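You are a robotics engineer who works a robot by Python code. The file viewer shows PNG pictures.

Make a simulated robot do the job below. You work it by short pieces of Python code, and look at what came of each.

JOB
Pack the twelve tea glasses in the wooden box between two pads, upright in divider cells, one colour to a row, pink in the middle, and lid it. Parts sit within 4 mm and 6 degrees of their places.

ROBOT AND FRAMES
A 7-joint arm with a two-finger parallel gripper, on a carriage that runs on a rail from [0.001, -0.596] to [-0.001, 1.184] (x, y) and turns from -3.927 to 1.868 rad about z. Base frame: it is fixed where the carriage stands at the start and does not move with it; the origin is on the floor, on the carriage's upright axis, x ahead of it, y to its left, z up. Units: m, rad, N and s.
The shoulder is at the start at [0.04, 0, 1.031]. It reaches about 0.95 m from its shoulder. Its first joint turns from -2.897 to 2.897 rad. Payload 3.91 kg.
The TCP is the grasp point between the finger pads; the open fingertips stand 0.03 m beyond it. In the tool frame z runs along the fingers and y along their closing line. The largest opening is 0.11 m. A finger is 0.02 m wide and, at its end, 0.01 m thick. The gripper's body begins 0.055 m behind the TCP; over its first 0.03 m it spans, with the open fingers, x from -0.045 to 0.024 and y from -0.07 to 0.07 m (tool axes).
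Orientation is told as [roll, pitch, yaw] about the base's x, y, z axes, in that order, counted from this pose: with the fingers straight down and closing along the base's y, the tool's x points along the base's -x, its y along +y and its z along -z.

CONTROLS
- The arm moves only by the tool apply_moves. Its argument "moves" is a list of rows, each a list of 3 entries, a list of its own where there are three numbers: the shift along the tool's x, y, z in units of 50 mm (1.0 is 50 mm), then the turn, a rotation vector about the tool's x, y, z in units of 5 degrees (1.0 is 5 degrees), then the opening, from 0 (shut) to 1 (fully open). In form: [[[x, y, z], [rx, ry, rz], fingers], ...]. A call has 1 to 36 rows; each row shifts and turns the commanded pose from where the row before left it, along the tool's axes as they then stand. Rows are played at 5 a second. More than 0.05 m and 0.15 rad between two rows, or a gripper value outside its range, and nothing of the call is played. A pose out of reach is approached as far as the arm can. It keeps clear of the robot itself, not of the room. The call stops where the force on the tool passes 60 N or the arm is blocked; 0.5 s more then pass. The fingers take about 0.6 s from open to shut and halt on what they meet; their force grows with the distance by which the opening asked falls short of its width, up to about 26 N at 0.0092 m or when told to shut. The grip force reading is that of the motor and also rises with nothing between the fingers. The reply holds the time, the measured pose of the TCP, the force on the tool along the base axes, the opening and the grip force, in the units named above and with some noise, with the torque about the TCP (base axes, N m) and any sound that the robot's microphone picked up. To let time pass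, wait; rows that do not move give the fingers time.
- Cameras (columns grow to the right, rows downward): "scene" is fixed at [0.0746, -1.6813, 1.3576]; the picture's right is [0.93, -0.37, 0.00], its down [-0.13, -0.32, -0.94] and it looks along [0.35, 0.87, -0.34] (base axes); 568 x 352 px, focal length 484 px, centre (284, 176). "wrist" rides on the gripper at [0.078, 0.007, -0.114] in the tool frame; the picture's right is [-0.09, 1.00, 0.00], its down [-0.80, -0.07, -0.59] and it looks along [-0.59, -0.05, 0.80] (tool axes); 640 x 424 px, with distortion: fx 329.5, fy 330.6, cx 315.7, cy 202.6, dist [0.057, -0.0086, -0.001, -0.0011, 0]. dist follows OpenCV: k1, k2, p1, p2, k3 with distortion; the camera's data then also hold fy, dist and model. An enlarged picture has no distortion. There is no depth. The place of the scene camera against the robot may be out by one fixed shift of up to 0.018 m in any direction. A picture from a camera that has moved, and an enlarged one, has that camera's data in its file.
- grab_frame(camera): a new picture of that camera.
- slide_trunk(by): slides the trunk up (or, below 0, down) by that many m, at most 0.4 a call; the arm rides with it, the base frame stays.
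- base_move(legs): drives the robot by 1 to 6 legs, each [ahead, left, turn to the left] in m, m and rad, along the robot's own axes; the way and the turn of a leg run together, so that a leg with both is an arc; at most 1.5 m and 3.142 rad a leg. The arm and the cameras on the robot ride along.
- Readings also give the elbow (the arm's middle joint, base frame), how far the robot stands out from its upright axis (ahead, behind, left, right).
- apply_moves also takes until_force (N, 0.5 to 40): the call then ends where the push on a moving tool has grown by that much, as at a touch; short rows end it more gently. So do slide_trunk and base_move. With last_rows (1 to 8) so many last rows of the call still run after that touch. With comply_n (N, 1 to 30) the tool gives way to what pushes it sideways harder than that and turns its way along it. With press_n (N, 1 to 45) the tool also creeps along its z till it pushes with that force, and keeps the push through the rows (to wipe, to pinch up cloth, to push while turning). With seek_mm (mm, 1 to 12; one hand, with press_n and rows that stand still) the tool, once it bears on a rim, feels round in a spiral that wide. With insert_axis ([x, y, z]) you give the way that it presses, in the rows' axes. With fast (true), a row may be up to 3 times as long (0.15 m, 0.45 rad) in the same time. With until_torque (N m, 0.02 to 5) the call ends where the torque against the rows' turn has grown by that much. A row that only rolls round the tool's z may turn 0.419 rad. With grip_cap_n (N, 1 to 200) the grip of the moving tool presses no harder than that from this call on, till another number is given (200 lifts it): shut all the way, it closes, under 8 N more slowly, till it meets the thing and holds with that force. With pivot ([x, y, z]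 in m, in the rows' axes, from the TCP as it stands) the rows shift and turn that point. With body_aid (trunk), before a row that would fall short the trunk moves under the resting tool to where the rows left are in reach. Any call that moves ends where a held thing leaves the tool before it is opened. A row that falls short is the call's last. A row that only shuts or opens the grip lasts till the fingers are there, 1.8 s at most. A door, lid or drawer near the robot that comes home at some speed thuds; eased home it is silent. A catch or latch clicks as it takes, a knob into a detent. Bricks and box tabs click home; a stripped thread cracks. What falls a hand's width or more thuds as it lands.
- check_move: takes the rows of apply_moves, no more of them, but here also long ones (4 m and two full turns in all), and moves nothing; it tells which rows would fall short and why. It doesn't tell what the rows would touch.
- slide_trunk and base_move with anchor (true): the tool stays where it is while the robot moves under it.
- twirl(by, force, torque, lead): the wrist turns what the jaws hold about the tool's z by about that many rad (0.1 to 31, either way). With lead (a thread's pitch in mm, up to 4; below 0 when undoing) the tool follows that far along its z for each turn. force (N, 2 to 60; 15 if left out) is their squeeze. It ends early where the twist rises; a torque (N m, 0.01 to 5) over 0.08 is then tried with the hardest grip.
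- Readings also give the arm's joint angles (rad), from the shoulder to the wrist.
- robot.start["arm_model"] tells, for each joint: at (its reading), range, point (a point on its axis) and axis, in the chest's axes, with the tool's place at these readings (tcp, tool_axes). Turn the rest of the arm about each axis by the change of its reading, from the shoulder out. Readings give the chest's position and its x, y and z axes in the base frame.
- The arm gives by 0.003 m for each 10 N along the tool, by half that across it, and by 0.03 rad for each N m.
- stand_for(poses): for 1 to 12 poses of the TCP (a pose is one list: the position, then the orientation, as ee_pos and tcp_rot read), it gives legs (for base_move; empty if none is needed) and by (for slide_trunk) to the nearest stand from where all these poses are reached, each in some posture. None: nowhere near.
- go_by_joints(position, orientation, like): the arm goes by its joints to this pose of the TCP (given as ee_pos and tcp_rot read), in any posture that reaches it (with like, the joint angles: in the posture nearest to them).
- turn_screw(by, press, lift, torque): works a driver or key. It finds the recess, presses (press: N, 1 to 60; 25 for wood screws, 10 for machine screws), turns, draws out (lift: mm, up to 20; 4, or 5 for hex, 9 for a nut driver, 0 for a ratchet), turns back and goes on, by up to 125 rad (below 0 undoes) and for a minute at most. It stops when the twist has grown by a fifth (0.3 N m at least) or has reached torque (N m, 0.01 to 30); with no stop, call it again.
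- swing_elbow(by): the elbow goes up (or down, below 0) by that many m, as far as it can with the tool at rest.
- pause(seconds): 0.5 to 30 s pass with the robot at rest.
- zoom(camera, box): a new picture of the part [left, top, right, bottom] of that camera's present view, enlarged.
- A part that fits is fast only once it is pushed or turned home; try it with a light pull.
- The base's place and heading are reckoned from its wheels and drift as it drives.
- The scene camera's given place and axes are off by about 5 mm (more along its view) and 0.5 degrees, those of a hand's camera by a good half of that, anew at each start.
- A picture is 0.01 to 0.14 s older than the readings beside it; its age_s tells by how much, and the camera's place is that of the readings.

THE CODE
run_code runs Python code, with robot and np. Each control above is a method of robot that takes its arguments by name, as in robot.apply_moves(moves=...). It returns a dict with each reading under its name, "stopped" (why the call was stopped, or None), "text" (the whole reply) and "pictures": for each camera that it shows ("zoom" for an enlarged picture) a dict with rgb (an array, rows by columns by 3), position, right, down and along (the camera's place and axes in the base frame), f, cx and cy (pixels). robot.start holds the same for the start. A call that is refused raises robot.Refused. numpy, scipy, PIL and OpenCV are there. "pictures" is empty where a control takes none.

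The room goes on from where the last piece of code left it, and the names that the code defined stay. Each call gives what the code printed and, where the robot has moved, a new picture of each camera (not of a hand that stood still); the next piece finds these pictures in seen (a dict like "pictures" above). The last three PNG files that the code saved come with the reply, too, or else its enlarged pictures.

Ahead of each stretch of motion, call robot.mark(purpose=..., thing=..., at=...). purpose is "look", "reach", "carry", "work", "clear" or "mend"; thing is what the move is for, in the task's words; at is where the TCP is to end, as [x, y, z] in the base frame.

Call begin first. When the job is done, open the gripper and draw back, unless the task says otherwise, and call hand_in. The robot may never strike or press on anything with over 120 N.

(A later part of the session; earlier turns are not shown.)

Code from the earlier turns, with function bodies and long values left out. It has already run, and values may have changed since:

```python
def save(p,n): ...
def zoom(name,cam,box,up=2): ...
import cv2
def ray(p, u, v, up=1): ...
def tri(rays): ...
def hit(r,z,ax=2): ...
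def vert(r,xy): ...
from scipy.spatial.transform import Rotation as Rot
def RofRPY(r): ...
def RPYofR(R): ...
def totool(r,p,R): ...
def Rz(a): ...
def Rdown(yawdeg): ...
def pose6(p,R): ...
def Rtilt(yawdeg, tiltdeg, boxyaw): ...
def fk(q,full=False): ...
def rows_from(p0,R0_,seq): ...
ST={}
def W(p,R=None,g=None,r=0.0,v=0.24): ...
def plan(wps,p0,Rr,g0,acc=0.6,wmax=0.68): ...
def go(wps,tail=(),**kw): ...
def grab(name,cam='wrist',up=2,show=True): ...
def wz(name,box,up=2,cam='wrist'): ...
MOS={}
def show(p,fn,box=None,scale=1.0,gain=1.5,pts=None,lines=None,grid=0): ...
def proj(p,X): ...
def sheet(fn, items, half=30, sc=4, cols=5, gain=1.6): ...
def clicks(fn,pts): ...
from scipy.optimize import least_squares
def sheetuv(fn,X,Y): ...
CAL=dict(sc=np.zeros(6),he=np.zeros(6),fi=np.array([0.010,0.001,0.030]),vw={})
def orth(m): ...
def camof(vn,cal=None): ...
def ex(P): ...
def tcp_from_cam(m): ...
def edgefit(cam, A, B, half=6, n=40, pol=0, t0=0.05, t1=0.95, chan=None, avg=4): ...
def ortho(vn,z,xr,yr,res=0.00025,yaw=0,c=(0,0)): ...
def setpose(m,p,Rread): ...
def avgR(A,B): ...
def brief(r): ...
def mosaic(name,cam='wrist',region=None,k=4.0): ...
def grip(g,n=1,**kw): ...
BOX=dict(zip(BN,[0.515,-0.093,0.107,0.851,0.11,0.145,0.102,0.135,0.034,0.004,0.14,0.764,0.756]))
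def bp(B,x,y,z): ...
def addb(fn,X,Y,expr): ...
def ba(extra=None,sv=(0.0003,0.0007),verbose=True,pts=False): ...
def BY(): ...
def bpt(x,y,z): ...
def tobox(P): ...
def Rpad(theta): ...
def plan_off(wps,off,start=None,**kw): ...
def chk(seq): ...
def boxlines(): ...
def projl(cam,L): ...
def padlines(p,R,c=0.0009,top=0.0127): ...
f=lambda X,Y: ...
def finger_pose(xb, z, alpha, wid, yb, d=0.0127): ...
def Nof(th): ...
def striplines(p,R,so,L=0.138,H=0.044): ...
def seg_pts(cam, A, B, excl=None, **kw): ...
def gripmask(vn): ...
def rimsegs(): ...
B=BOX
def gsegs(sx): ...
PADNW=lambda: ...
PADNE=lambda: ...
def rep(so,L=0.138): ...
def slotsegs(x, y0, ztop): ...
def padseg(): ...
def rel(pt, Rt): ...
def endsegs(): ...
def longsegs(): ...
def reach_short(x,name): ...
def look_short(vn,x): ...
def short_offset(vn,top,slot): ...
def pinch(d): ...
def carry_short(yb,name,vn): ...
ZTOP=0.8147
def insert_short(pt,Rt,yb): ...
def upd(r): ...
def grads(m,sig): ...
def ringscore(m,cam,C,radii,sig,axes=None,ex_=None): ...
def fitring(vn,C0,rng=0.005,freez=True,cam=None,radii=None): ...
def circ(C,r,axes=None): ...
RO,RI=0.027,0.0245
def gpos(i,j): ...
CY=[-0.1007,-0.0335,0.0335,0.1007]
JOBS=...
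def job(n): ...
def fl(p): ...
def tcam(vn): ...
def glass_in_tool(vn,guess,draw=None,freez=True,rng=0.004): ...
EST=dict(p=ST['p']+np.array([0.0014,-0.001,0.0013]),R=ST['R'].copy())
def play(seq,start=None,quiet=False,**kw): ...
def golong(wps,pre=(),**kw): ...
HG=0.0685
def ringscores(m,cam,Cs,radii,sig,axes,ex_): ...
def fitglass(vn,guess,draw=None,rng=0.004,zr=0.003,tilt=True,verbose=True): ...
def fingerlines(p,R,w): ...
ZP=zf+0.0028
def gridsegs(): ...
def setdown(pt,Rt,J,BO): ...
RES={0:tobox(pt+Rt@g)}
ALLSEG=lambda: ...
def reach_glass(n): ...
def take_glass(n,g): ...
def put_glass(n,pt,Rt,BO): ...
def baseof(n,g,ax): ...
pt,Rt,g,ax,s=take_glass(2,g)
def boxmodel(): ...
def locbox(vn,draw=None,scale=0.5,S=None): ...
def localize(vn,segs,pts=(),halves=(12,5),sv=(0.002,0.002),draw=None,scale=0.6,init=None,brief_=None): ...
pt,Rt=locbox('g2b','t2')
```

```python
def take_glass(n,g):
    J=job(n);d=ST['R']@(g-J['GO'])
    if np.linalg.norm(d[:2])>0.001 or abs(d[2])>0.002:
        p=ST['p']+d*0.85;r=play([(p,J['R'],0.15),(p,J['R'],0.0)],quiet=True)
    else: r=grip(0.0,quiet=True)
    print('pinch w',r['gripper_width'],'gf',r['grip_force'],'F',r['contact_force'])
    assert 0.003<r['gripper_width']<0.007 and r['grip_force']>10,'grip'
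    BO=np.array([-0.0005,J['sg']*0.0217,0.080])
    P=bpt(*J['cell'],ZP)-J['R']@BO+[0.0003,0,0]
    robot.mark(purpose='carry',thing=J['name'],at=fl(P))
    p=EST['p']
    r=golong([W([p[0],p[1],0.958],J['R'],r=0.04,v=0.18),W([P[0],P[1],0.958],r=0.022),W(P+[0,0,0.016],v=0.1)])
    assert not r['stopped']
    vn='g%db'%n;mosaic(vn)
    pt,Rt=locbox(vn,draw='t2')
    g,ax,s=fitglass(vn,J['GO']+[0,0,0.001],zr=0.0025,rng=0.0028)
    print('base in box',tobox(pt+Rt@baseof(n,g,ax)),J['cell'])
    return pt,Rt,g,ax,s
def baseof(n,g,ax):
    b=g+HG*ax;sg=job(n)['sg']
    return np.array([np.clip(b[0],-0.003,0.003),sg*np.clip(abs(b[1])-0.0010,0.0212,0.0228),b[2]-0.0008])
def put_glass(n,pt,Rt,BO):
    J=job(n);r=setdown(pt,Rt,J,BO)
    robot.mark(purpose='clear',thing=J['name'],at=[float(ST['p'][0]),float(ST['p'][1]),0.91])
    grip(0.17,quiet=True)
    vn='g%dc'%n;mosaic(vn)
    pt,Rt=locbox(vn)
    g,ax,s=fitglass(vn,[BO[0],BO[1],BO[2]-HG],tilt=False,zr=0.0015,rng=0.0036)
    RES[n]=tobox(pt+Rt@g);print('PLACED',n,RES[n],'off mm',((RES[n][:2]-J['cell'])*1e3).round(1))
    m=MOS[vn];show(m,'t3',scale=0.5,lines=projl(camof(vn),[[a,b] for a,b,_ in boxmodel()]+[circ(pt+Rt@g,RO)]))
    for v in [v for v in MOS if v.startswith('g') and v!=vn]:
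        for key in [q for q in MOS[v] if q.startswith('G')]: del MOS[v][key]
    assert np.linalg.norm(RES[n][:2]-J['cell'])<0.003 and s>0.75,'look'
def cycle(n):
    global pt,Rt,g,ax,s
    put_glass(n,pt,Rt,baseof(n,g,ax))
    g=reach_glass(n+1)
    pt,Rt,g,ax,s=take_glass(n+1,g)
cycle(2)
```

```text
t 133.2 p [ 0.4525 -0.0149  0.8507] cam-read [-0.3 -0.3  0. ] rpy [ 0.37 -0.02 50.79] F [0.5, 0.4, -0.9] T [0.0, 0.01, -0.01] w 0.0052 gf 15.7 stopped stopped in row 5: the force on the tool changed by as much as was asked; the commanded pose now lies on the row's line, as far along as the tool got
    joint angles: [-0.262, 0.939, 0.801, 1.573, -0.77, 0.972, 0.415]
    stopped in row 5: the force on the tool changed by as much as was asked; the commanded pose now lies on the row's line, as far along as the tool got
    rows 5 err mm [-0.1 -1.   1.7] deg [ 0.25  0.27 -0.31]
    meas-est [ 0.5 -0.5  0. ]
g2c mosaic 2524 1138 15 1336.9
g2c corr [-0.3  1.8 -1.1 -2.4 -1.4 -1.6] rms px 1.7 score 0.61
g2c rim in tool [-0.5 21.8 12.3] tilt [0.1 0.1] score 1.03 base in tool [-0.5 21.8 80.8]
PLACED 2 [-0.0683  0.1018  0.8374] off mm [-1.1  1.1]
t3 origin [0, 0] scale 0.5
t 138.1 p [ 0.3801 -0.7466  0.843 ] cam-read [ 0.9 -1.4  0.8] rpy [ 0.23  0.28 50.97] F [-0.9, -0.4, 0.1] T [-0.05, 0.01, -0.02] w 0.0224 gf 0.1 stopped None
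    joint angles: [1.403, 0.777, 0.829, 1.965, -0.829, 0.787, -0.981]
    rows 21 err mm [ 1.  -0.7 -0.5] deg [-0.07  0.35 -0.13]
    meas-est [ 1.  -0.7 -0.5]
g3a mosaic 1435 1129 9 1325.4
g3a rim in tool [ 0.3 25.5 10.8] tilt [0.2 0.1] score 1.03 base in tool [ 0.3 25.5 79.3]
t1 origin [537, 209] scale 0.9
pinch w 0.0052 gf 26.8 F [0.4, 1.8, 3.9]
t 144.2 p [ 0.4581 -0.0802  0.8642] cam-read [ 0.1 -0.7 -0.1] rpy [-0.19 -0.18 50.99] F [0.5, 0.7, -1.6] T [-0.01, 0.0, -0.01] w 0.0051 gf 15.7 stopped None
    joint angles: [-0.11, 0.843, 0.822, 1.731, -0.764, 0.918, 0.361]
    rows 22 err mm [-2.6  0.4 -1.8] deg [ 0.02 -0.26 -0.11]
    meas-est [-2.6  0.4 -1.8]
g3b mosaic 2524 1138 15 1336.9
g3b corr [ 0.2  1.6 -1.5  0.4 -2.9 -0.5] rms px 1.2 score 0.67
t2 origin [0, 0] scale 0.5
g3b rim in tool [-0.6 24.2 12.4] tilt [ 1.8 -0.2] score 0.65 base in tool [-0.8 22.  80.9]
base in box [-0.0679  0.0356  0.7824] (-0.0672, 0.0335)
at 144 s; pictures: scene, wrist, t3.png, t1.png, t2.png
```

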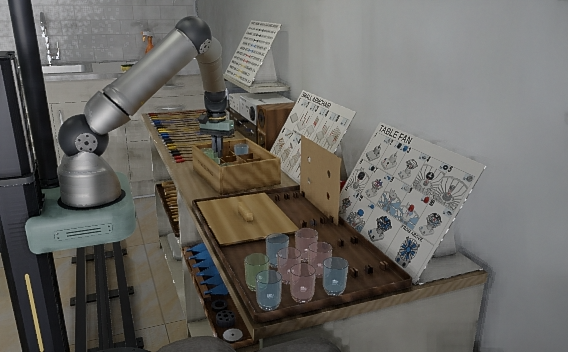

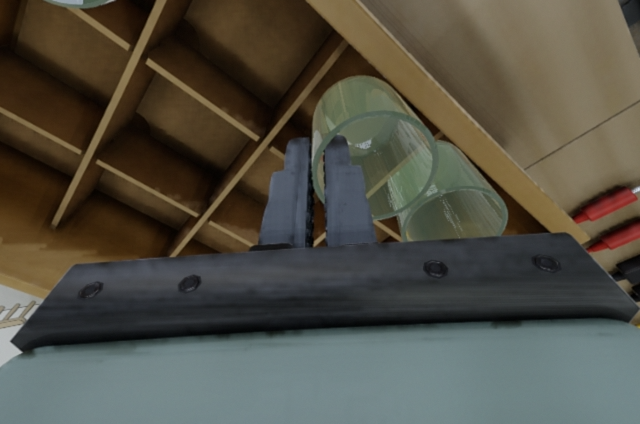

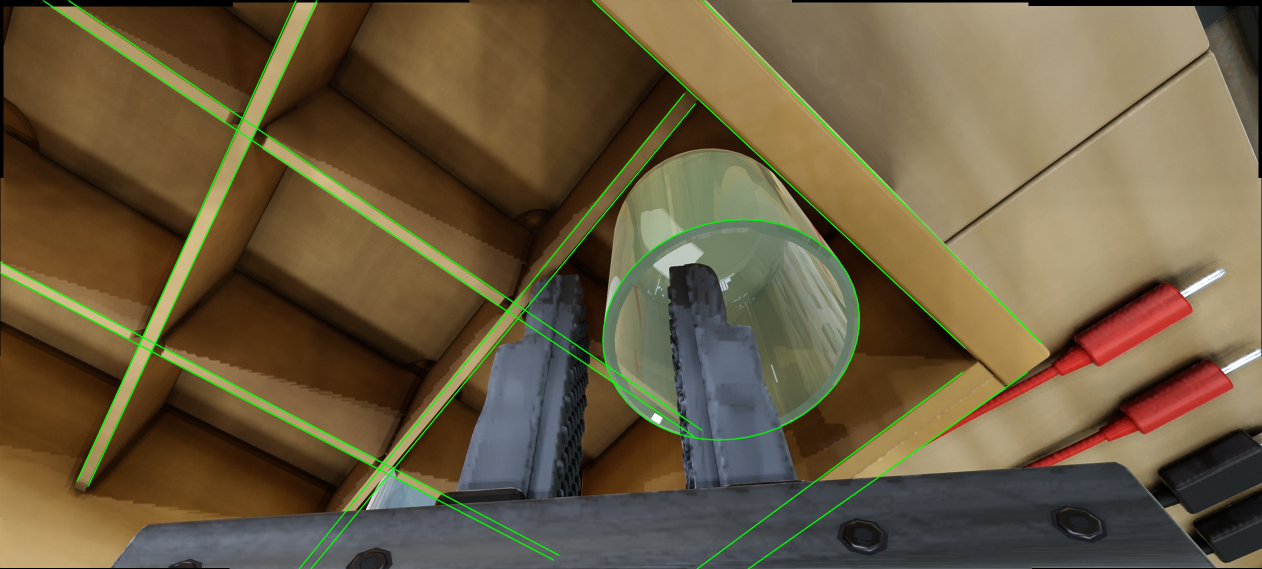

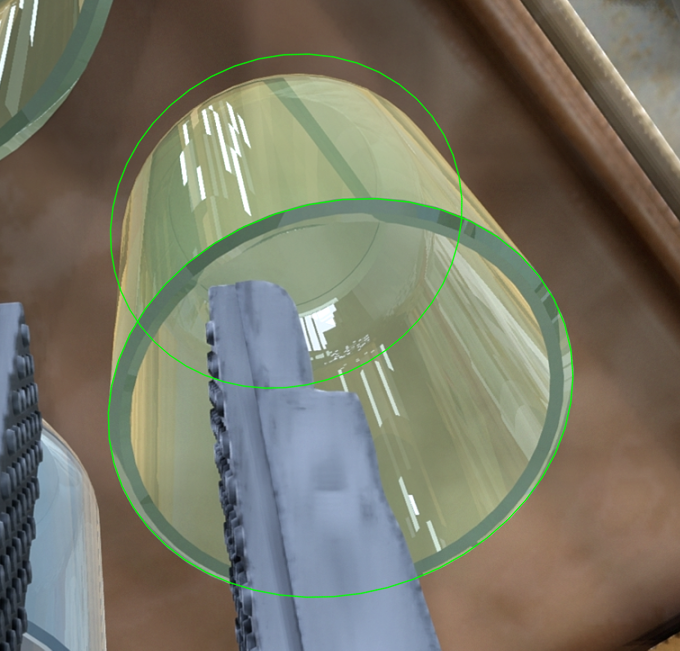

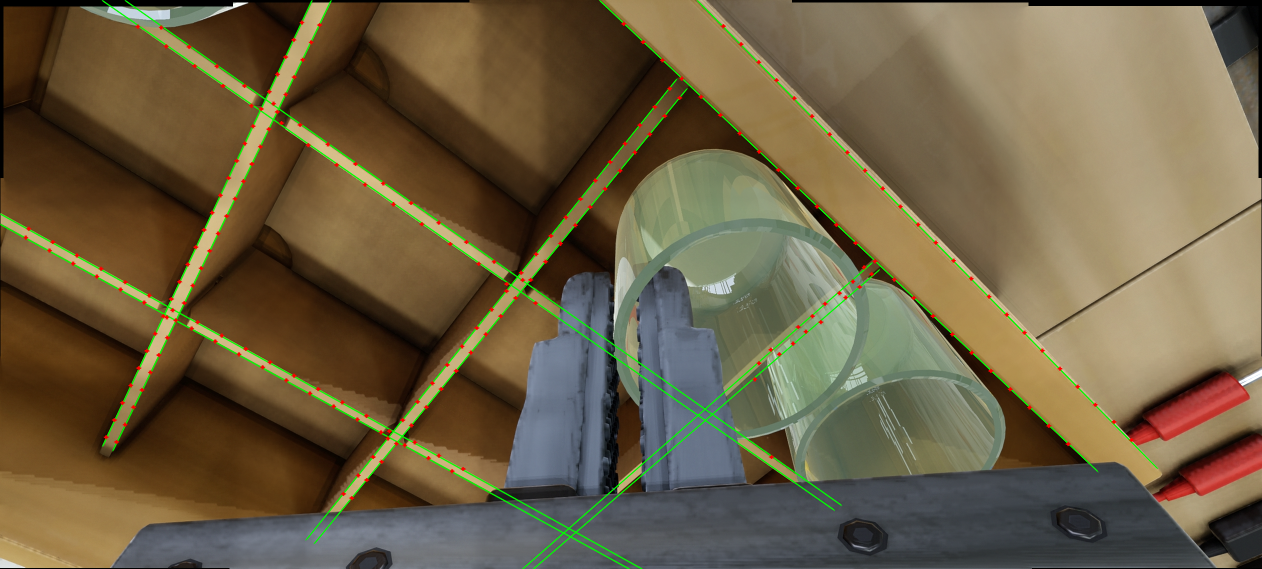

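```python
cycle(3)
```

```text
t 145.3 p [ 0.4596 -0.0819  0.8515] cam-read [-0.7 -1.1 -0.5] rpy [ 0.12  0.49 51.02] F [-0.7, 0.5, -0.1] T [-0.03, 0.02, 0.03] w 0.0051 gf 15.8 stopped None
    joint angles: [-0.119, 0.867, 0.806, 1.721, -0.771, 0.909, 0.358]
    rows 4 err mm [-0.2 -1.3  2.6] deg [-0.31  0.4  -0.08]
    meas-est [-1.8  0.6 -0.2]
g3c mosaic 2524 1138 15 1336.9
g3c corr [ 0.7  1.7 -1.5  1.5 -2.5 -0.9] rms px 1.4 score 0.61
g3c rim in tool [-0.1 21.5 12.3] tilt [0.  0.1] score 1.0 base in tool [-0.1 21.5 80.8]
PLACED 3 [-0.0675  0.0334  0.8374] off mm [-0.3 -0.1]
t3 origin [0, 0] scale 0.5
t 150.1 p [ 0.4163 -0.7144  0.8425] cam-read [-0.5 -2.2  0.3] rpy [-0.14 -0.14 51.37] F [0.2, 0.1, 0.4] T [0.0, -0.02, 0.0] w 0.0214 gf 0.0 stopped None
    joint angles: [1.295, 0.78, 0.82, 1.951, -0.817, 0.78, -0.901]
    rows 19 err mm [ 0.7  0.4 -1. ] deg [ 0.02 -0.2   0.27]
    meas-est [ 0.7  0.4 -1. ]
g4a mosaic 1435 1129 9 1325.4
g4a rim in tool [  1.1 -25.5  10.4] tilt [0.1 0. ] score 1.0 base in tool [  1.1 -25.5  78.9]
t1 origin [59, 240] scale 0.9
pinch w 0.0051 gf 15.8 F [-0.2, 0.1, 3.4]
t 156.6 p [ 0.5624 -0.0395  0.8663] cam-read [-0.4 -1.7 -1.3] rpy [ 0.29  0.14 50.94] F [0.5, 0.8, -1.3] T [-0.02, 0.0, -0.01] w 0.0051 gf 15.4 stopped None
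    joint angles: [-0.22, 1.054, 0.785, 1.243, -0.74, 1.138, 0.152]
    rows 23 err mm [ 1.9 -0.4  0.3] deg [ 0.07  0.31 -0.16]
    meas-est [ 1.9 -0.4  0.3]
g4b mosaic 2524 1138 15 1336.9
g4b corr [-1.   1.5 -1.  -1.  -0.3  3.2] rms px 2.0 score 0.56
t2 origin [0, 0] scale 0.5
g4b rim in tool [  0.2 -23.9  11.8] tilt [-1.7  0. ] score 0.66 base in tool [  0.3 -21.9  80.2]
base in box [0.0673 0.0344 0.7858] (0.0672, 0.0335)
at 157 s; pictures: scene, wrist, t3.png, t1.png, t2.png
```

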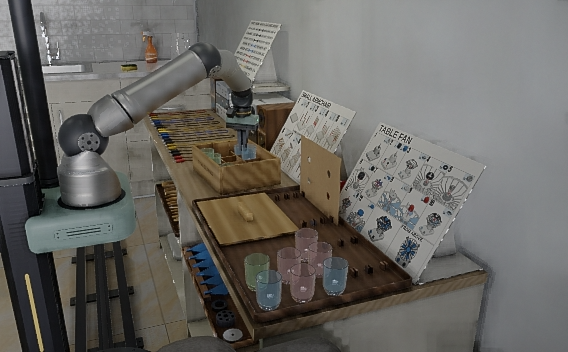

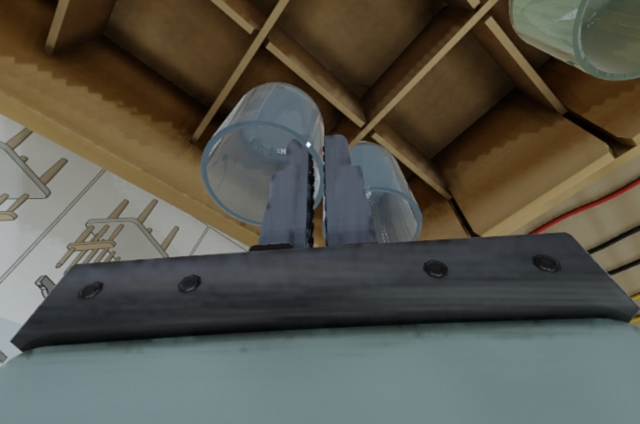

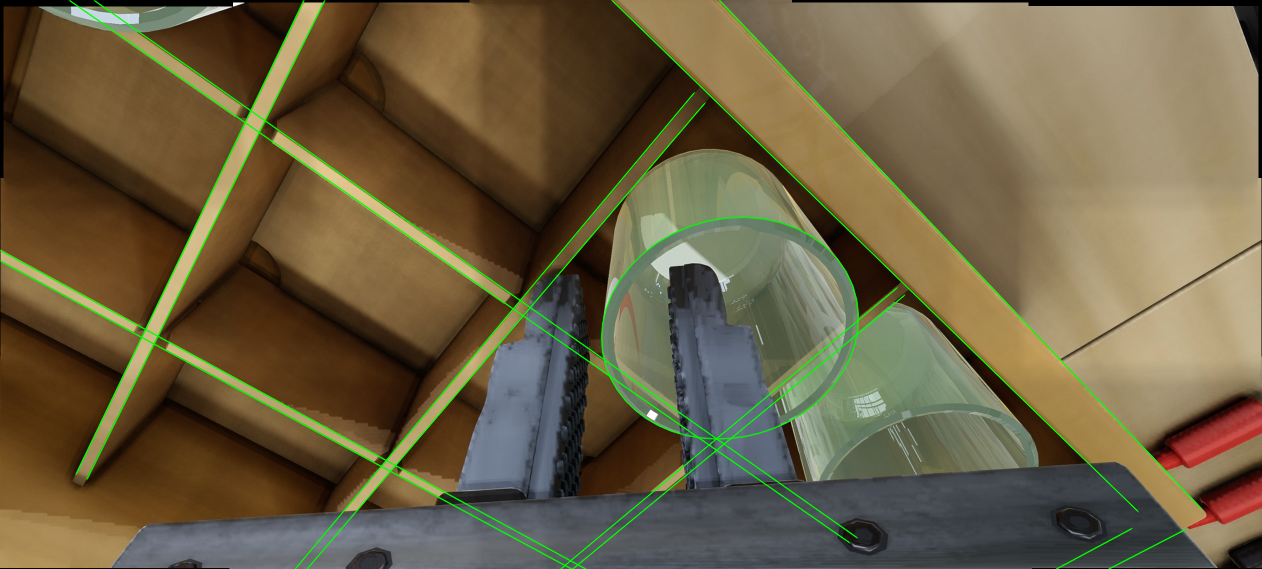

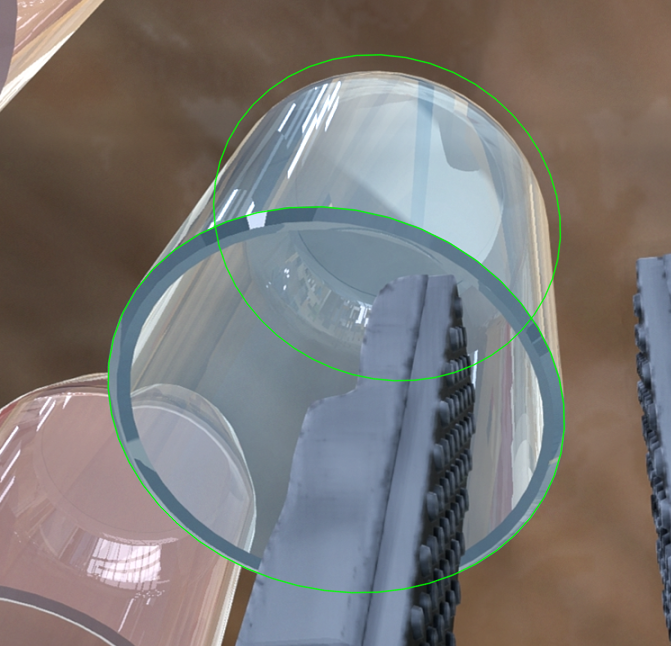

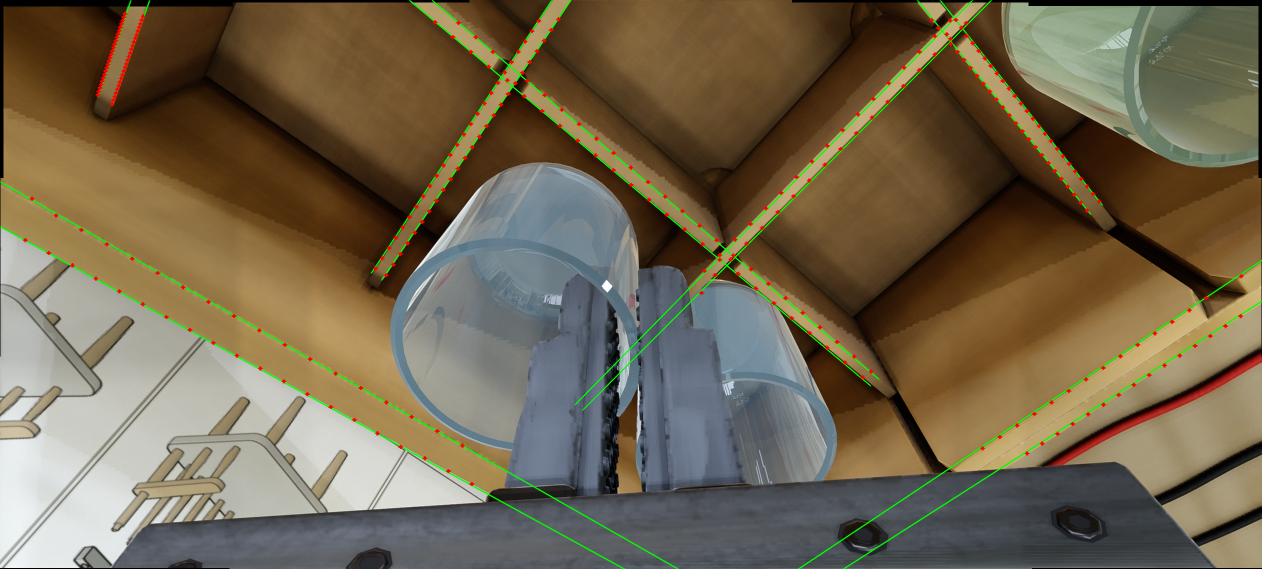

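```python
_show=show
SKIP={'t1','t3'}
def show(p,fn,*a,**kw):
    if fn in SKIP: return
    return _show(p,fn,*a,**kw)
cycle(4)
```

```text
t 158.3 p [ 0.5619 -0.041   0.851 ] cam-read [-0.5 -0.4 -0.2] rpy [-0.25 -0.02 50.98] F [-0.8, -0.3, 0.0] T [0.0, -0.03, -0.04] w 0.0051 gf 15.7 stopped stopped in row 5: the force on the tool changed by as much as was asked; the commanded pose now lies on the row's line, as far along as the tool got
    joint angles: [-0.215, 1.075, 0.792, 1.255, -0.777, 1.117, 0.173]
    stopped in row 5: the force on the tool changed by as much as was asked; the commanded pose now lies on the row's line, as far along as the tool got
    rows 5 err mm [ 0.9 -2.2  2.7] deg [-0.14 -0.2  -0.12]
    meas-est [ 1.2 -0.9  0. ]
g4c mosaic 2524 1138 15 1336.9
g4c corr [-0.3  1.4 -0.3  1.8  4.3  0.2] rms px 1.2 score 0.52
g4c rim in tool [  0.2 -21.6  12. ] tilt [0.1 0. ] score 0.97 base in tool [  0.2 -21.6  80.5]
PLACED 4 [0.068  0.0325 0.8387] off mm [ 0.8 -1. ]
t 163.2 p [ 0.5295 -0.7445  0.8416] cam-read [ 0.3 -1.1  0.6] rpy [ 0.11 -0.12 51.04] F [-1.1, -0.5, -0.2] T [-0.02, -0.02, 0.03] w 0.0212 gf 0.0 stopped None
    joint angles: [1.086, 0.981, 0.799, 1.515, -0.791, 0.993, -0.958]
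    rows 20 err mm [ 0.4  1.3 -1.9] deg [ 0.16  0.01 -0.07]
    meas-est [ 0.4  1.3 -1.9]
g5a mosaic 1435 1129 9 1325.4
g5a rim in tool [ 1.  24.8  9.4] tilt [0. 0.] score 1.06 base in tool [ 1.  24.8 77.9]
pinch w 0.0051 gf 15.4 F [-0.9, 0.7, 3.0]
t 169.6 p [ 0.5184 -0.005   0.8641] cam-read [ 0.1 -1.  -0.3] rpy [-0.23  0.15 51.11] F [-0.2, -0.3, -0.7] T [0.0, -0.03, 0.02] w 0.0051 gf 15.4 stopped None
    joint angles: [-0.281, 1.03, 0.792, 1.311, -0.756, 1.108, 0.264]
    rows 23 err mm [-1.9  1.7 -2. ] deg [-0.26 -0.09  0.01]
    meas-est [-1.9  1.7 -2. ]
g5b mosaic 2524 1138 15 1336.9
g5b corr [0.3 0.6 0.7 0.5 4.5 0.3] rms px 1.4 score 0.53
t2 origin [0, 0] scale 0.5
g5b rim in tool [-0.8 24.3 12.6] tilt [ 1.5 -0.4] score 0.68 base in tool [-1.4 22.5 81. ]
base in box [-0.0006  0.1033  0.7846] (0.0, 0.1007)
at 170 s; pictures: scene, wrist, t2.png
```

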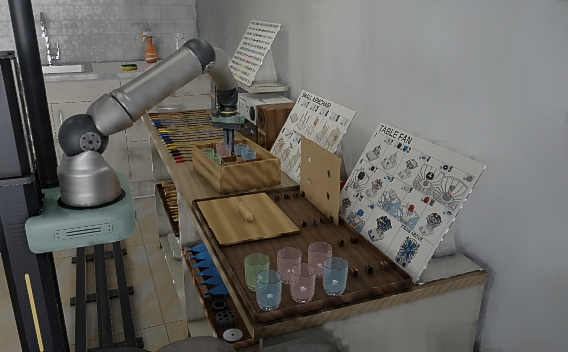

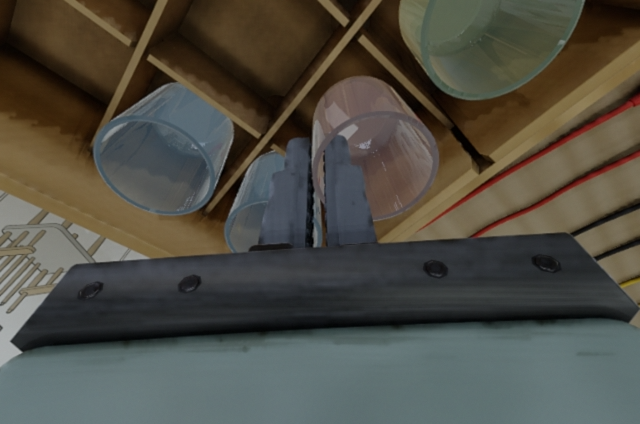

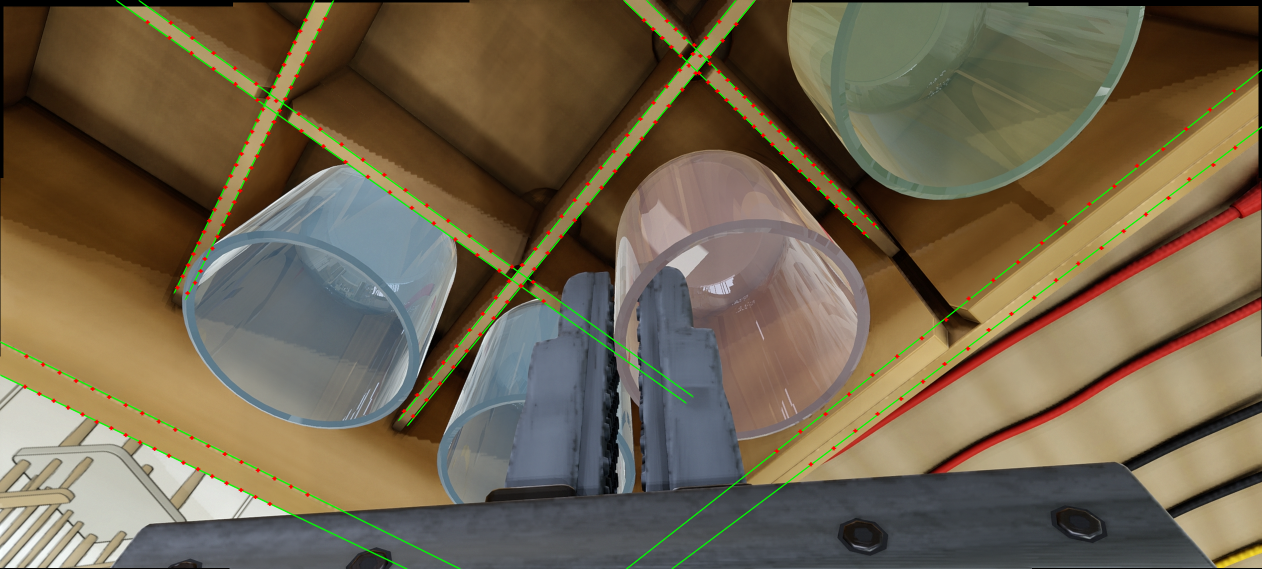

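```python
cycle(5)
```

```text
t 171.3 p [ 0.5199 -0.0091  0.8506] cam-read [ 1.  -1.3 -0.7] rpy [-0.16 -0.45 51.08] F [-0.3, -0.2, -0.3] T [0.02, -0.03, -0.03] w 0.0051 gf 15.9 stopped stopped in row 5: the force on the tool changed by as much as was asked; the commanded pose now lies on the row's line, as far along as the tool got
    joint angles: [-0.274, 1.04, 0.782, 1.332, -0.764, 1.072, 0.267]
    stopped in row 5: the force on the tool changed by as much as was asked; the commanded pose now lies on the row's line, as far along as the tool got
    rows 5 err mm [ 0.6 -1.9  1.5] deg [ 0.25 -0.41 -0.02]
    meas-est [-0.4 -0.1  0. ]
g5c mosaic 2524 1138 15 1336.9
g5c corr [-0.3  1.   0.8  0.9  4.7  0.7] rms px 1.2 score 0.5
g5c rim in tool [-1.3 21.5 12.4] tilt [ 0.1 -0.1] score 0.98 base in tool [-1.3 21.5 80.9]
PLACED 5 [0.0002 0.0998 0.839 ] off mm [ 0.2 -0.9]
t 176.8 p [ 0.3803 -0.8205  0.8452] cam-read [-1.  -2.1 -0.1] rpy [ 0.14 -0.15 51.32] F [-0.4, -0.3, 0.1] T [0.0, -0.01, 0.02] w 0.021 gf 0.0 stopped None
    joint angles: [1.442, 0.864, 0.812, 1.766, -0.798, 0.88, -1.164]
    rows 23 err mm [1.2 0.3 1.7] deg [0.21 0.02 0.22]
    meas-est [1.2 0.3 1.7]
g6a mosaic 1435 1129 9 1325.4
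g6a rim in tool [ 1.2 25.3 13.2] tilt [0. 0.] score 1.06 base in tool [ 1.2 25.3 81.7]
pinch w 0.0048 gf 16.1 F [-0.9, -0.1, 3.0]
t 182.9 p [ 0.4676 -0.149   0.8646] cam-read [ 0.1 -2.2 -0.4] rpy [-0.12  0.15 50.8 ] F [0.7, 0.8, -1.9] T [-0.04, -0.04, 0.0] w 0.0048 gf 15.1 stopped None
    joint angles: [0.028, 0.771, 0.805, 1.85, -0.737, 0.85, 0.258]
    rows 22 err mm [-0.2 -1.7 -1.4] deg [-0.19 -0.   -0.3 ]
    meas-est [-0.2 -1.7 -1.4]
g6b mosaic 2524 1138 15 1336.9
g6b corr [-0.1  1.5 -0.9  2.5  0.5 -0. ] rms px 1.6 score 0.44
t2 origin [0, 0] scale 0.5
g6b rim in tool [-0.4 24.  12.5] tilt [ 1.9 -0.1] score 0.66 base in tool [-0.6 21.7 81. ]
base in box [-0.0667 -0.0341  0.7835] (-0.0672, -0.0335)
at 183 s; pictures: scene, wrist, t2.png
```

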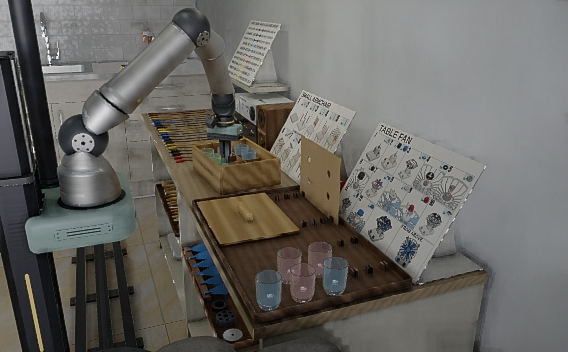

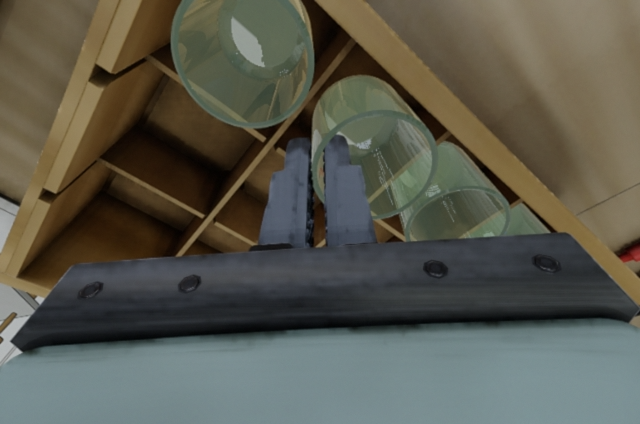

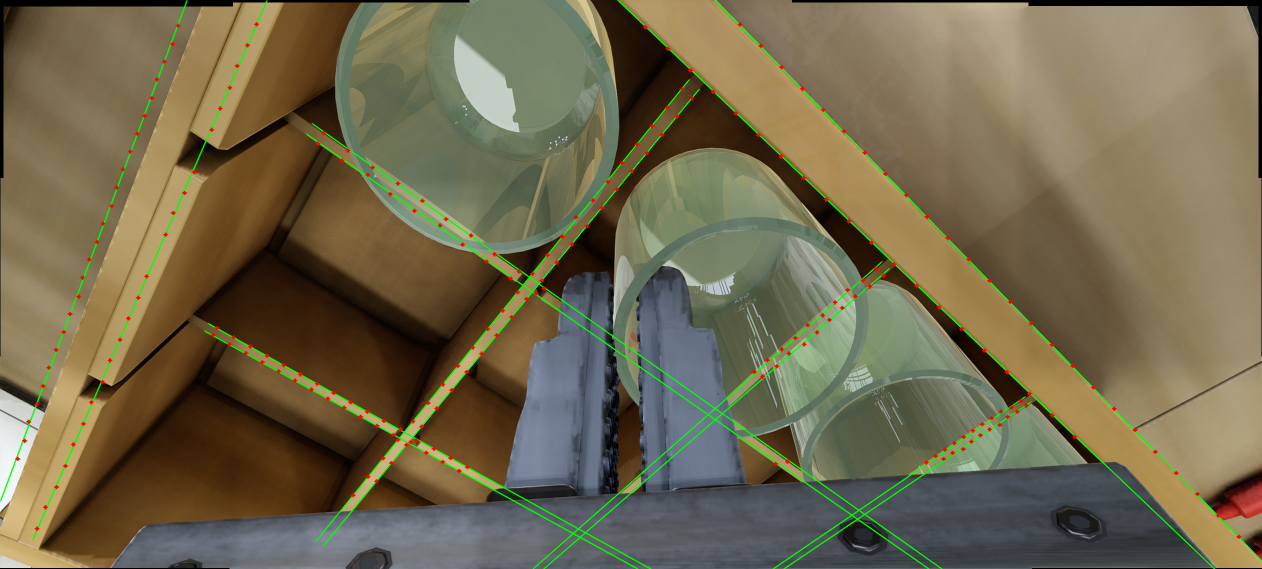

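```python
vn='g6b';L=projl(camof(vn),[[a,b] for a,b,_ in boxmodel()])
_show(MOS[vn],'t4',[0,0,1500,1138],0.9,lines=L,gain=1.8)
c=camof(vn)
for uv in [(192,131),(220,150),(178,162),(203,180),(90,378),(113,386)]: print(uv,tobox(hit(ray(c,*uv,0.5),B['zr'])))
```

```text
t4 origin [0, 0] scale 0.9
(192, 131) [-0.0377 -0.1369  0.8511]
(220, 150) [-0.0376 -0.132   0.8511]
(178, 162) [-0.0306 -0.1371  0.8511]
(203, 180) [-0.0302 -0.1325  0.8511]
(90, 378) [ 0.0303 -0.1367  0.8511]
(113, 386) [ 0.0293 -0.1321  0.8511]
at 183 s; pictures: t4.png
```

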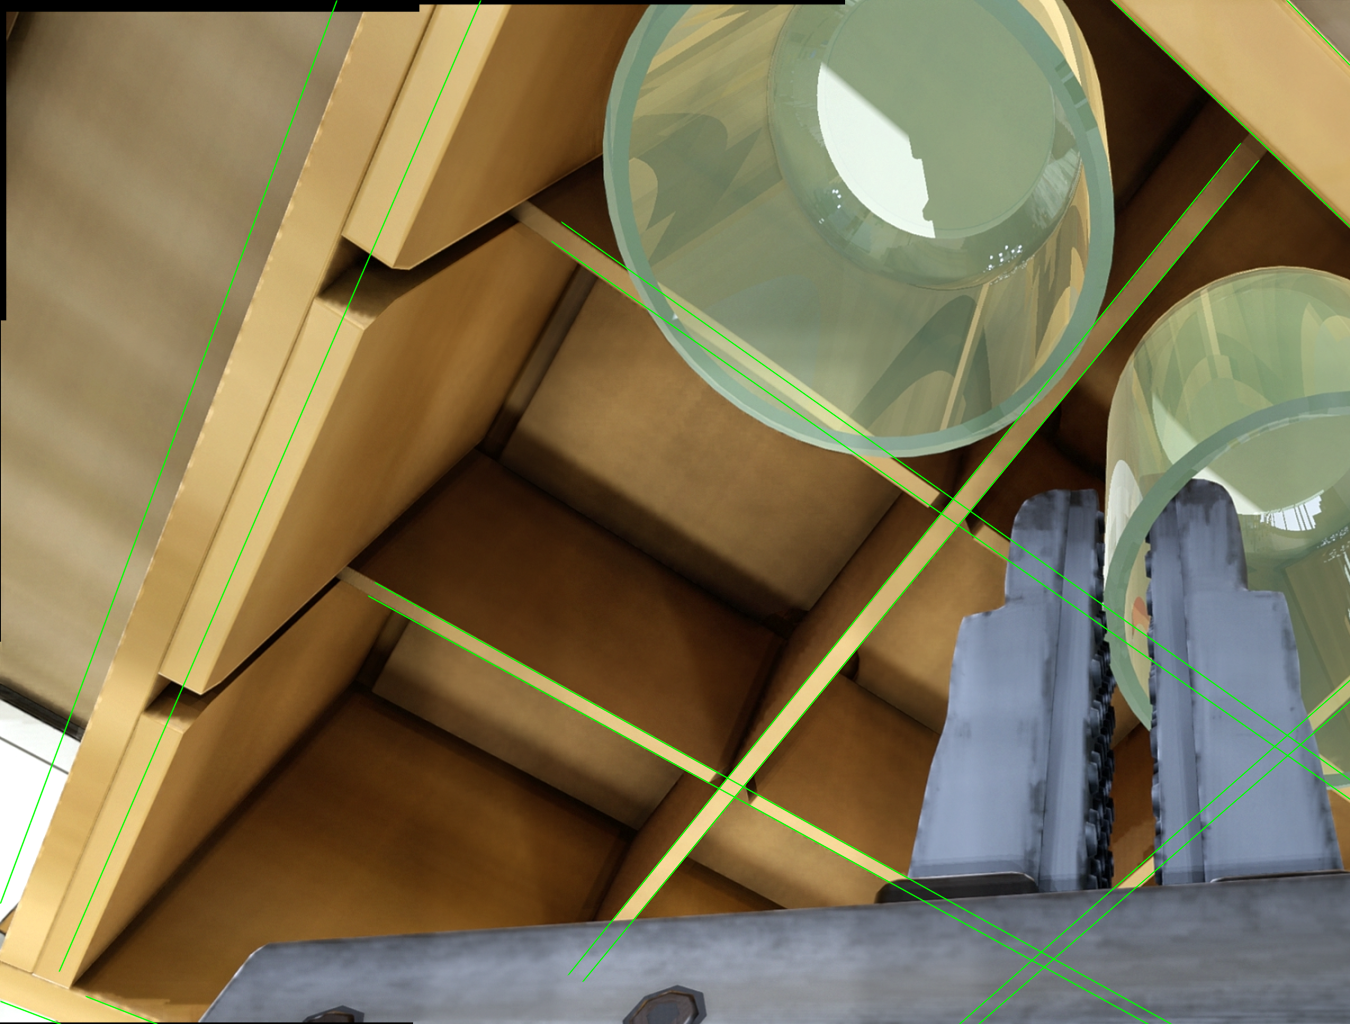

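```python
def wallmodel():
    S=boxmodel();return S[:4]+S[10:]
def measure_strips(vn):
    pt_,Rt_=locbox(vn,S=wallmodel());cam=camof(vn);m=MOS[vn];ex_=gripmask(vn);gx,gy=grads(m,2);gx=gx.mean(2);gy=gy.mean(2);h,w_=gx.shape;out=[]
    for y0 in(-0.067,0,0.067):
        row=[]
        for xr in((-0.096,-0.038),(-0.029,0.029),(0.038,0.096)):
            best=(-9,0)
            for dy in np.arange(-0.004,0.004,0.0001):
                sc=[]
                for d in(-1,1):
                    X=np.linspace(bpt(xr[0],y0+dy+d*0.0015,ZTOP),bpt(xr[1],y0+dy+d*0.0015,ZTOP),30);uv=proj(cam,X)
                    ok=(uv[:,0]>20)&(uv[:,0]<w_-20)&(uv[:,1]>20)&(uv[:,1]<h-20)&~ex_(uv)&((X-cam['position'])@cam['along']>0.03)
                    if ok.sum()<12: continue
                    n=proj(cam,X-d*0.001*Rz(B['yaw'])[:,1])-uv;t=uv[-1]-uv[0];t/=np.linalg.norm(t);n=n-np.outer(n@t,t);n/=np.linalg.norm(n,axis=1)[:,None]
                    u=(uv-0.5).astype(np.float32)[None];g_=cv2.remap(gx,u[...,0],u[...,1],1)[0]*n[:,0]+cv2.remap(gy,u[...,0],u[...,1],1)[0]*n[:,1]
                    sc.append((g_/(np.abs(g_)+0.15))[ok].mean())
                if len(sc)==2 and min(sc)+sum(sc)>best[0]: best=(min(sc)+sum(sc),dy)
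            row.append(round((y0+best[1])*1e3,1) if best[0]>0.9 else None)
        out.append([None if v is None else float(v) for v in row])
    print('   ',out);return pt_,Rt_
for vn in ('g0e','g1b','g1c','g2b','g4b','g5b','g5c','g6b'): measure_strips(vn)
```

```text
g0e corr [ 0.1 -0.2  1.1 -1.   1.3 -1. ] rms px 1.3 score 0.66
    [[-69.0, -69.0, None], [-1.0, -1.1, None], [66.0, 65.7, None]]
g1b corr [ 1.3 -2.6 -1.4  3.4 -3.8 -0.1] rms px 1.5 score 0.68
    [[-69.2, -69.1, -69.1], [None, -2.0, -1.8], [None, None, None]]
g1c corr [ 0.4 -2.3 -1.8  3.2 -9.5  0.7] rms px 1.3 score 0.59
    [[-69.5, -69.8, None], [None, -2.8, -2.6], [None, None, None]]
g2b corr [ 0.1  1.5 -1.6 -0.6 -2.3 -1.9] rms px 1.5 score 0.57
    [[None, None, None], [None, 0.1, -0.1], [66.7, 66.3, 65.9]]
g4b corr [-0.7 -0.4 -0.4  1.9  2.1  0.6] rms px 1.2 score 0.52
    [[None, None, -68.7], [None, None, -1.4], [None, 65.3, None]]
g5b corr [ 0.4 -0.7  0.3 -0.4  2.3  1.3] rms px 1.2 score 0.5
    [[None, None, None], [None, None, -0.9], [None, 65.6, 65.4]]
g5c corr [-0.1 -0.   0.1 -0.5  3.1  1.6] rms px 1.3 score 0.44
    [[None, None, None], [None, -0.8, -0.8], [None, 65.7, 65.6]]
g6b corr [ 0.2 -0.7 -1.4 -0.1 -1.7  0.3] rms px 1.3 score 0.57
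    [[-69.1, -69.1, -69.1], [None, None, None], [None, None, None]]
at 183 s; pictures: none, as the robot has not moved
```

```python
YS=(-0.0691,-0.0012,0.0657)
def boxmodel():
    B=BOX;S=[];ex_,ey=Rz(B['yaw'])[:,0],Rz(B['yaw'])[:,1]
    for x in(-0.0336,0.0336):
        for d in(-1,1): S.append((bpt(x+d*0.0015,-0.128,ZTOP),bpt(x+d*0.0015,0.128,ZTOP),-d*ex_))
    for y in YS:
        for d in(-1,1): S.append((bpt(-0.096,y+d*0.0015,ZTOP),bpt(0.096,y+d*0.0015,ZTOP),-d*ey))
    for d in(-1,1):
        S.append((bpt(d*B['iw'],-0.13,B['zr']),bpt(d*B['iw'],0.13,B['zr']),d*ex_));S.append((bpt(-0.097,d*B['il'],B['zr']),bpt(0.097,d*B['il'],B['zr']),d*ey))
        S.append((bpt(d*B['ow'],-0.14,B['zr']),bpt(d*B['ow'],0.14,B['zr']),None));S.append((bpt(-0.105,d*B['ol'],B['zr']),bpt(0.105,d*B['ol'],B['zr']),None))
    return S
NOM=lambda n:np.array([{'W':-0.067,'M':0,'E':0.067}[JOBS[n][2]],(JOBS[n][3]-1.5)*0.067])
for n,vn,gg_ in [(0,'g0f',[-1.1,21.9,13]),(1,'g1c',[0.2,-21.5,14.1]),(2,'g2c',[-0.5,21.8,12.3]),(3,'g3c',[-0.1,21.5,12.3]),(4,'g4c',[0.2,-21.6,12.0]),(5,'g5c',[-1.3,21.5,12.4])]:
    a,b=locbox(vn);RES[n]=tobox(a+b@np.array(gg_)*1e-3);print('   ',n,RES[n],((RES[n][:2]-NOM(n))*1e3).round(1))
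CY[:]=[-0.1012,-0.0341,0.0331,0.1007]
pt,Rt=locbox('g6b');print(tobox(pt+Rt@baseof(6,g,ax)))
```

```text
g0f corr [-0.6 -0.1  0.8  0.5  1.6  0.3] rms px 1.2 score 0.67
    0 [0.0674 0.0984 0.8386] [ 0.4 -2.1]
g1c corr [ 0.3 -1.3 -0.7  6.  -0.4  2.5] rms px 1.7 score 0.62
    1 [-0.0667 -0.1013  0.8378] [ 0.3 -0.8]
g2c corr [-0.3  0.3 -0.3  0.2  3.1 -1.4] rms px 1.7 score 0.62
    2 [-0.0684  0.1004  0.8383] [-1.4 -0.1]
g3c corr [ 0.7 -0.1 -0.4 -0.5  3.7 -3. ] rms px 1.8 score 0.56
    3 [-0.0676  0.0316  0.8386] [-0.6 -1.9]
g4c corr [-0.3  0.1 -0.3 -1.5  2.4 -1.4] rms px 1.3 score 0.58
    4 [0.0678 0.031  0.8388] [ 0.8 -2.5]
g5c corr [0. 0. 0. 0. 0. 0.] rms px 2.2 score 0.51
    5 [0.0004 0.0988 0.8382] [ 0.4 -1.7]
g6b corr [ 0.2 -0.7 -1.2  1.3 -0.8  0.3] rms px 1.3 score 0.55
[-0.0666 -0.0364  0.7831]
at 183 s; pictures: none, as the robot has not moved
```

```python
_loc=localize
def localize(vn,segs,init=None,**kw):
    init=(np.zeros(6) if init is None else np.array(init,float))+2e-4*np.array([1,1,1,0,0,0]);return _loc(vn,segs,init=init,**kw)
a,b=locbox('g5c');RES[5]=tobox(a+b@np.array([-1.3,21.5,12.4])*1e-3);print(RES[5])
def put_glass(n,pt,Rt,BO):
    J=job(n);r=setdown(pt,Rt,J,BO)
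    robot.mark(purpose='clear',thing=J['name'],at=[float(ST['p'][0]),float(ST['p'][1]),0.91])
    grip(0.17,quiet=True)
    vn='g%dc'%n;mosaic(vn)
    pt,Rt=locbox(vn)
    g,ax,s=fitglass(vn,[BO[0],BO[1],BO[2]-HG],tilt=False,zr=0.0015,rng=0.0036)
    RES[n]=tobox(pt+Rt@g);print('PLACED',n,RES[n],'off nominal mm',((RES[n][:2]-NOM(n))*1e3).round(1))
    for v in [v for v in MOS if v!=vn]:
        for key in [q for q in MOS[v] if q.startswith('G')]: del MOS[v][key]
    assert np.linalg.norm(RES[n][:2]-NOM(n))<0.003 and s>0.75,'look'
cycle(6)
```

```text
g5c corr [-0.1 -0.3  0.3 -1.2  3.8  0.8] rms px 1.4 score 0.51
[0.0002 0.0985 0.8385]
t 184.7 p [ 0.4672 -0.1449  0.851 ] cam-read [-0.1 -0.5  0.8] rpy [-0.13  0.11 51.43] F [-0.1, -0.4, 0.5] T [0.01, 0.03, -0.02] w 0.0048 gf 15.9 stopped stopped in row 5: the force on the tool changed by as much as was asked; the commanded pose now lies on the row's line, as far along as the tool got
    joint angles: [0.023, 0.808, 0.808, 1.847, -0.782, 0.843, 0.286]
    stopped in row 5: the force on the tool changed by as much as was asked; the commanded pose now lies on the row's line, as far along as the tool got
    rows 5 err mm [0.1 2.7 2. ] deg [-0.17 -0.03  0.33]
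    meas-est [0.2 0.8 0. ]
g6c mosaic 2524 1138 15 1336.9
g6c corr [ 0.3 -1.1 -0.7  1.6 -0.3 -0.8] rms px 1.3 score 0.53
g6c rim in tool [-0.1 21.1 12.6] tilt [-0.  0.] score 0.97 base in tool [-0.1 21.1 81.1]
PLACED 6 [-0.067  -0.033   0.8376] off nominal mm [0.  0.5]
t 189.9 p [ 0.4538 -0.8222  0.8426] cam-read [-0.4 -1.4 -0.2] rpy [-0.04 -0.07 51.28] F [0.5, 0.6, -0.3] T [-0.01, -0.03, -0.01] w 0.0222 gf 0.0 stopped None
    joint angles: [1.279, 0.958, 0.792, 1.566, -0.789, 0.963, -1.131]
    rows 20 err mm [-0.3 -1.3 -0.9] deg [ 0.03 -0.07  0.18]
    meas-est [-0.3 -1.3 -0.9]
g7a mosaic 1435 1129 9 1325.4
g7a rim in tool [-1.  24.5  9.7] tilt [0. 0.] score 1.04 base in tool [-1.  24.5 78.2]
pinch w 0.0048 gf 15.9 F [0.0, -0.4, 3.6]
t 196.6 p [ 0.5281 -0.073   0.8633] cam-read [ 0.3 -1.4 -0.4] rpy [-0.06  0.08 51.13] F [0.2, -0.7, -1.2] T [0.0, 0.0, 0.0] w 0.0048 gf 15.9 stopped None
    joint angles: [-0.136, 0.955, 0.787, 1.48, -0.745, 1.026, 0.209]
    rows 24 err mm [ 0.6  0.9 -2.7] deg [-0.11  0.    0.03]
    meas-est [ 0.6  0.9 -2.7]
g7b mosaic 2524 1138 15 1336.9
g7b corr [-0.1 -0.9  0.1 -1.8  5.4 -0.3] rms px 1.3 score 0.57
t2 origin [0, 0] scale 0.5
g7b rim in tool [-1.1 24.4 13.8] tilt [1.6 0.2] score 0.66 base in tool [-0.9 22.4 82.3]
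base in box [0.0007 0.0327 0.7819] (0.0, 0.0331)
at 197 s; pictures: scene, wrist, t2.png
```

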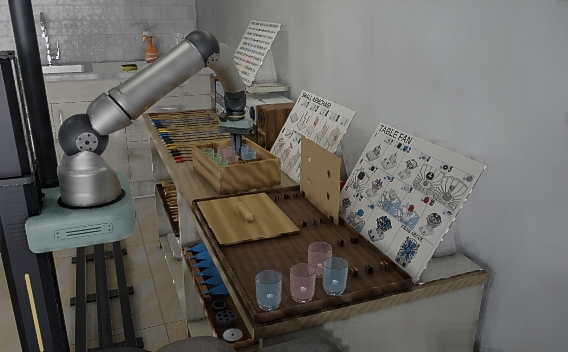

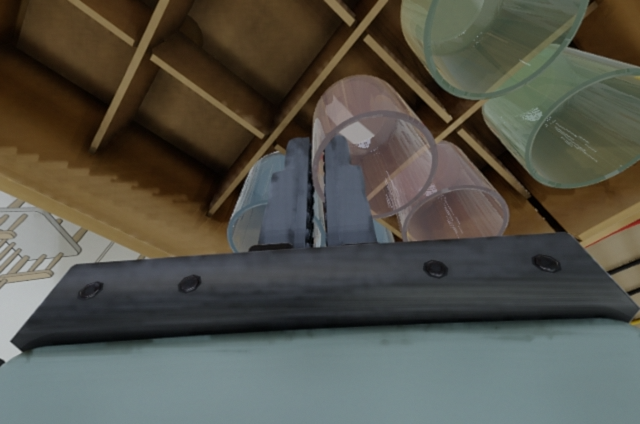

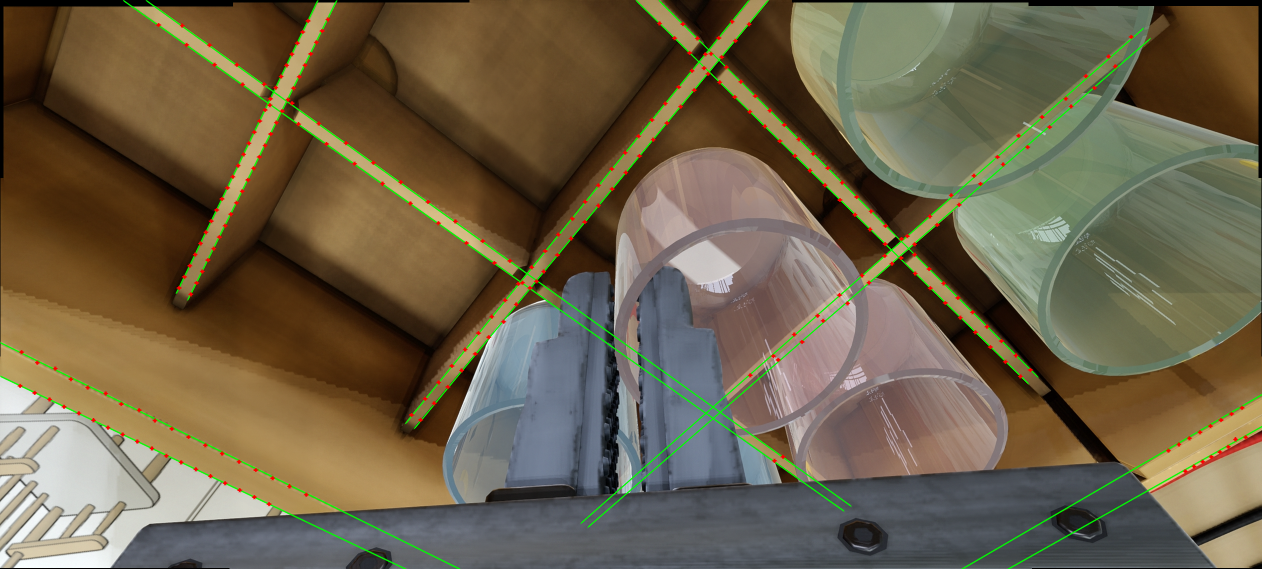

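```python
cycle(7)
```

```text
t 198.2 p [ 0.5266 -0.0742  0.8519] cam-read [ 0.  -0.9  0.3] rpy [ 0.02 -0.39 51.16] F [0.1, 0.8, -0.5] T [0.02, -0.02, 0.0] w 0.0048 gf 15.7 stopped stopped in row 4: the force on the tool changed by as much as was asked; the commanded pose now lies on the row's line, as far along as the tool got
    joint angles: [-0.14, 0.965, 0.777, 1.492, -0.754, 0.995, 0.218]
    stopped in row 4: the force on the tool changed by as much as was asked; the commanded pose now lies on the row's line, as far along as the tool got
    rows 4 err mm [-0.2 -0.2  1.6] deg [ 0.32 -0.23  0.06]
    meas-est [ 0.1 -0.6  0. ]
g7c mosaic 2524 1138 15 1336.9
g7c corr [-0.3  0.3  0.4  0.4  5.1 -0.5] rms px 1.2 score 0.56
g7c rim in tool [-0.8 21.7 13.4] tilt [-0.  -0.1] score 0.95 base in tool [-0.8 21.7 81.9]
PLACED 7 [-0.0007  0.0335  0.8389] off nominal mm [-0.7 -0. ]
t 203.3 p [ 0.5278 -0.8205  0.8462] cam-read [-0.4 -1.2  0. ] rpy [ 0.2   0.11 51.03] F [0.5, -0.7, -0.1] T [0.02, 0.0, -0.01] w 0.0222 gf 0.0 stopped None
    joint angles: [1.105, 1.054, 0.764, 1.307, -0.754, 1.079, -1.14]
    rows 21 err mm [-1.3  0.3  2.7] deg [ 0.04  0.22 -0.07]
    meas-est [-1.3  0.3  2.7]
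g8a mosaic 1435 1129 9 1325.4
g8a rim in tool [ 0.1 23.5 13.8] tilt [ 0. -0.] score 1.08 base in tool [ 0.1 23.5 82.3]
pinch w 0.0049 gf 15.3 F [-0.2, 0.7, 2.8]
t 209.7 p [ 0.5342 -0.1392  0.8633] cam-read [ 0.2 -1.3  0.6] rpy [-0.16  0.05 51.  ] F [-0.4, 0.4, -0.1] T [-0.03, -0.01, -0.03] w 0.0049 gf 15.4 stopped None
    joint angles: [-0.003, 0.887, 0.778, 1.609, -0.731, 0.958, 0.14]
    rows 22 err mm [-0.4  1.5 -2.8] deg [-0.14 -0.09 -0.1 ]
    meas-est [-0.4  1.5 -2.8]
g8b mosaic 2524 1138 15 1336.9
g8b corr [ 0.3 -1.   0.7  2.5  5.7  1.5] rms px 2.1 score 0.51
t2 origin [0, 0] scale 0.5
g8b rim in tool [-0.7 24.1 12.9] tilt [2.  0.4] score 0.67 base in tool [-0.2 21.7 81.4]
base in box [ 0.0001 -0.0341  0.7834] (0.0, -0.0341)
at 210 s; pictures: scene, wrist, t2.png
```

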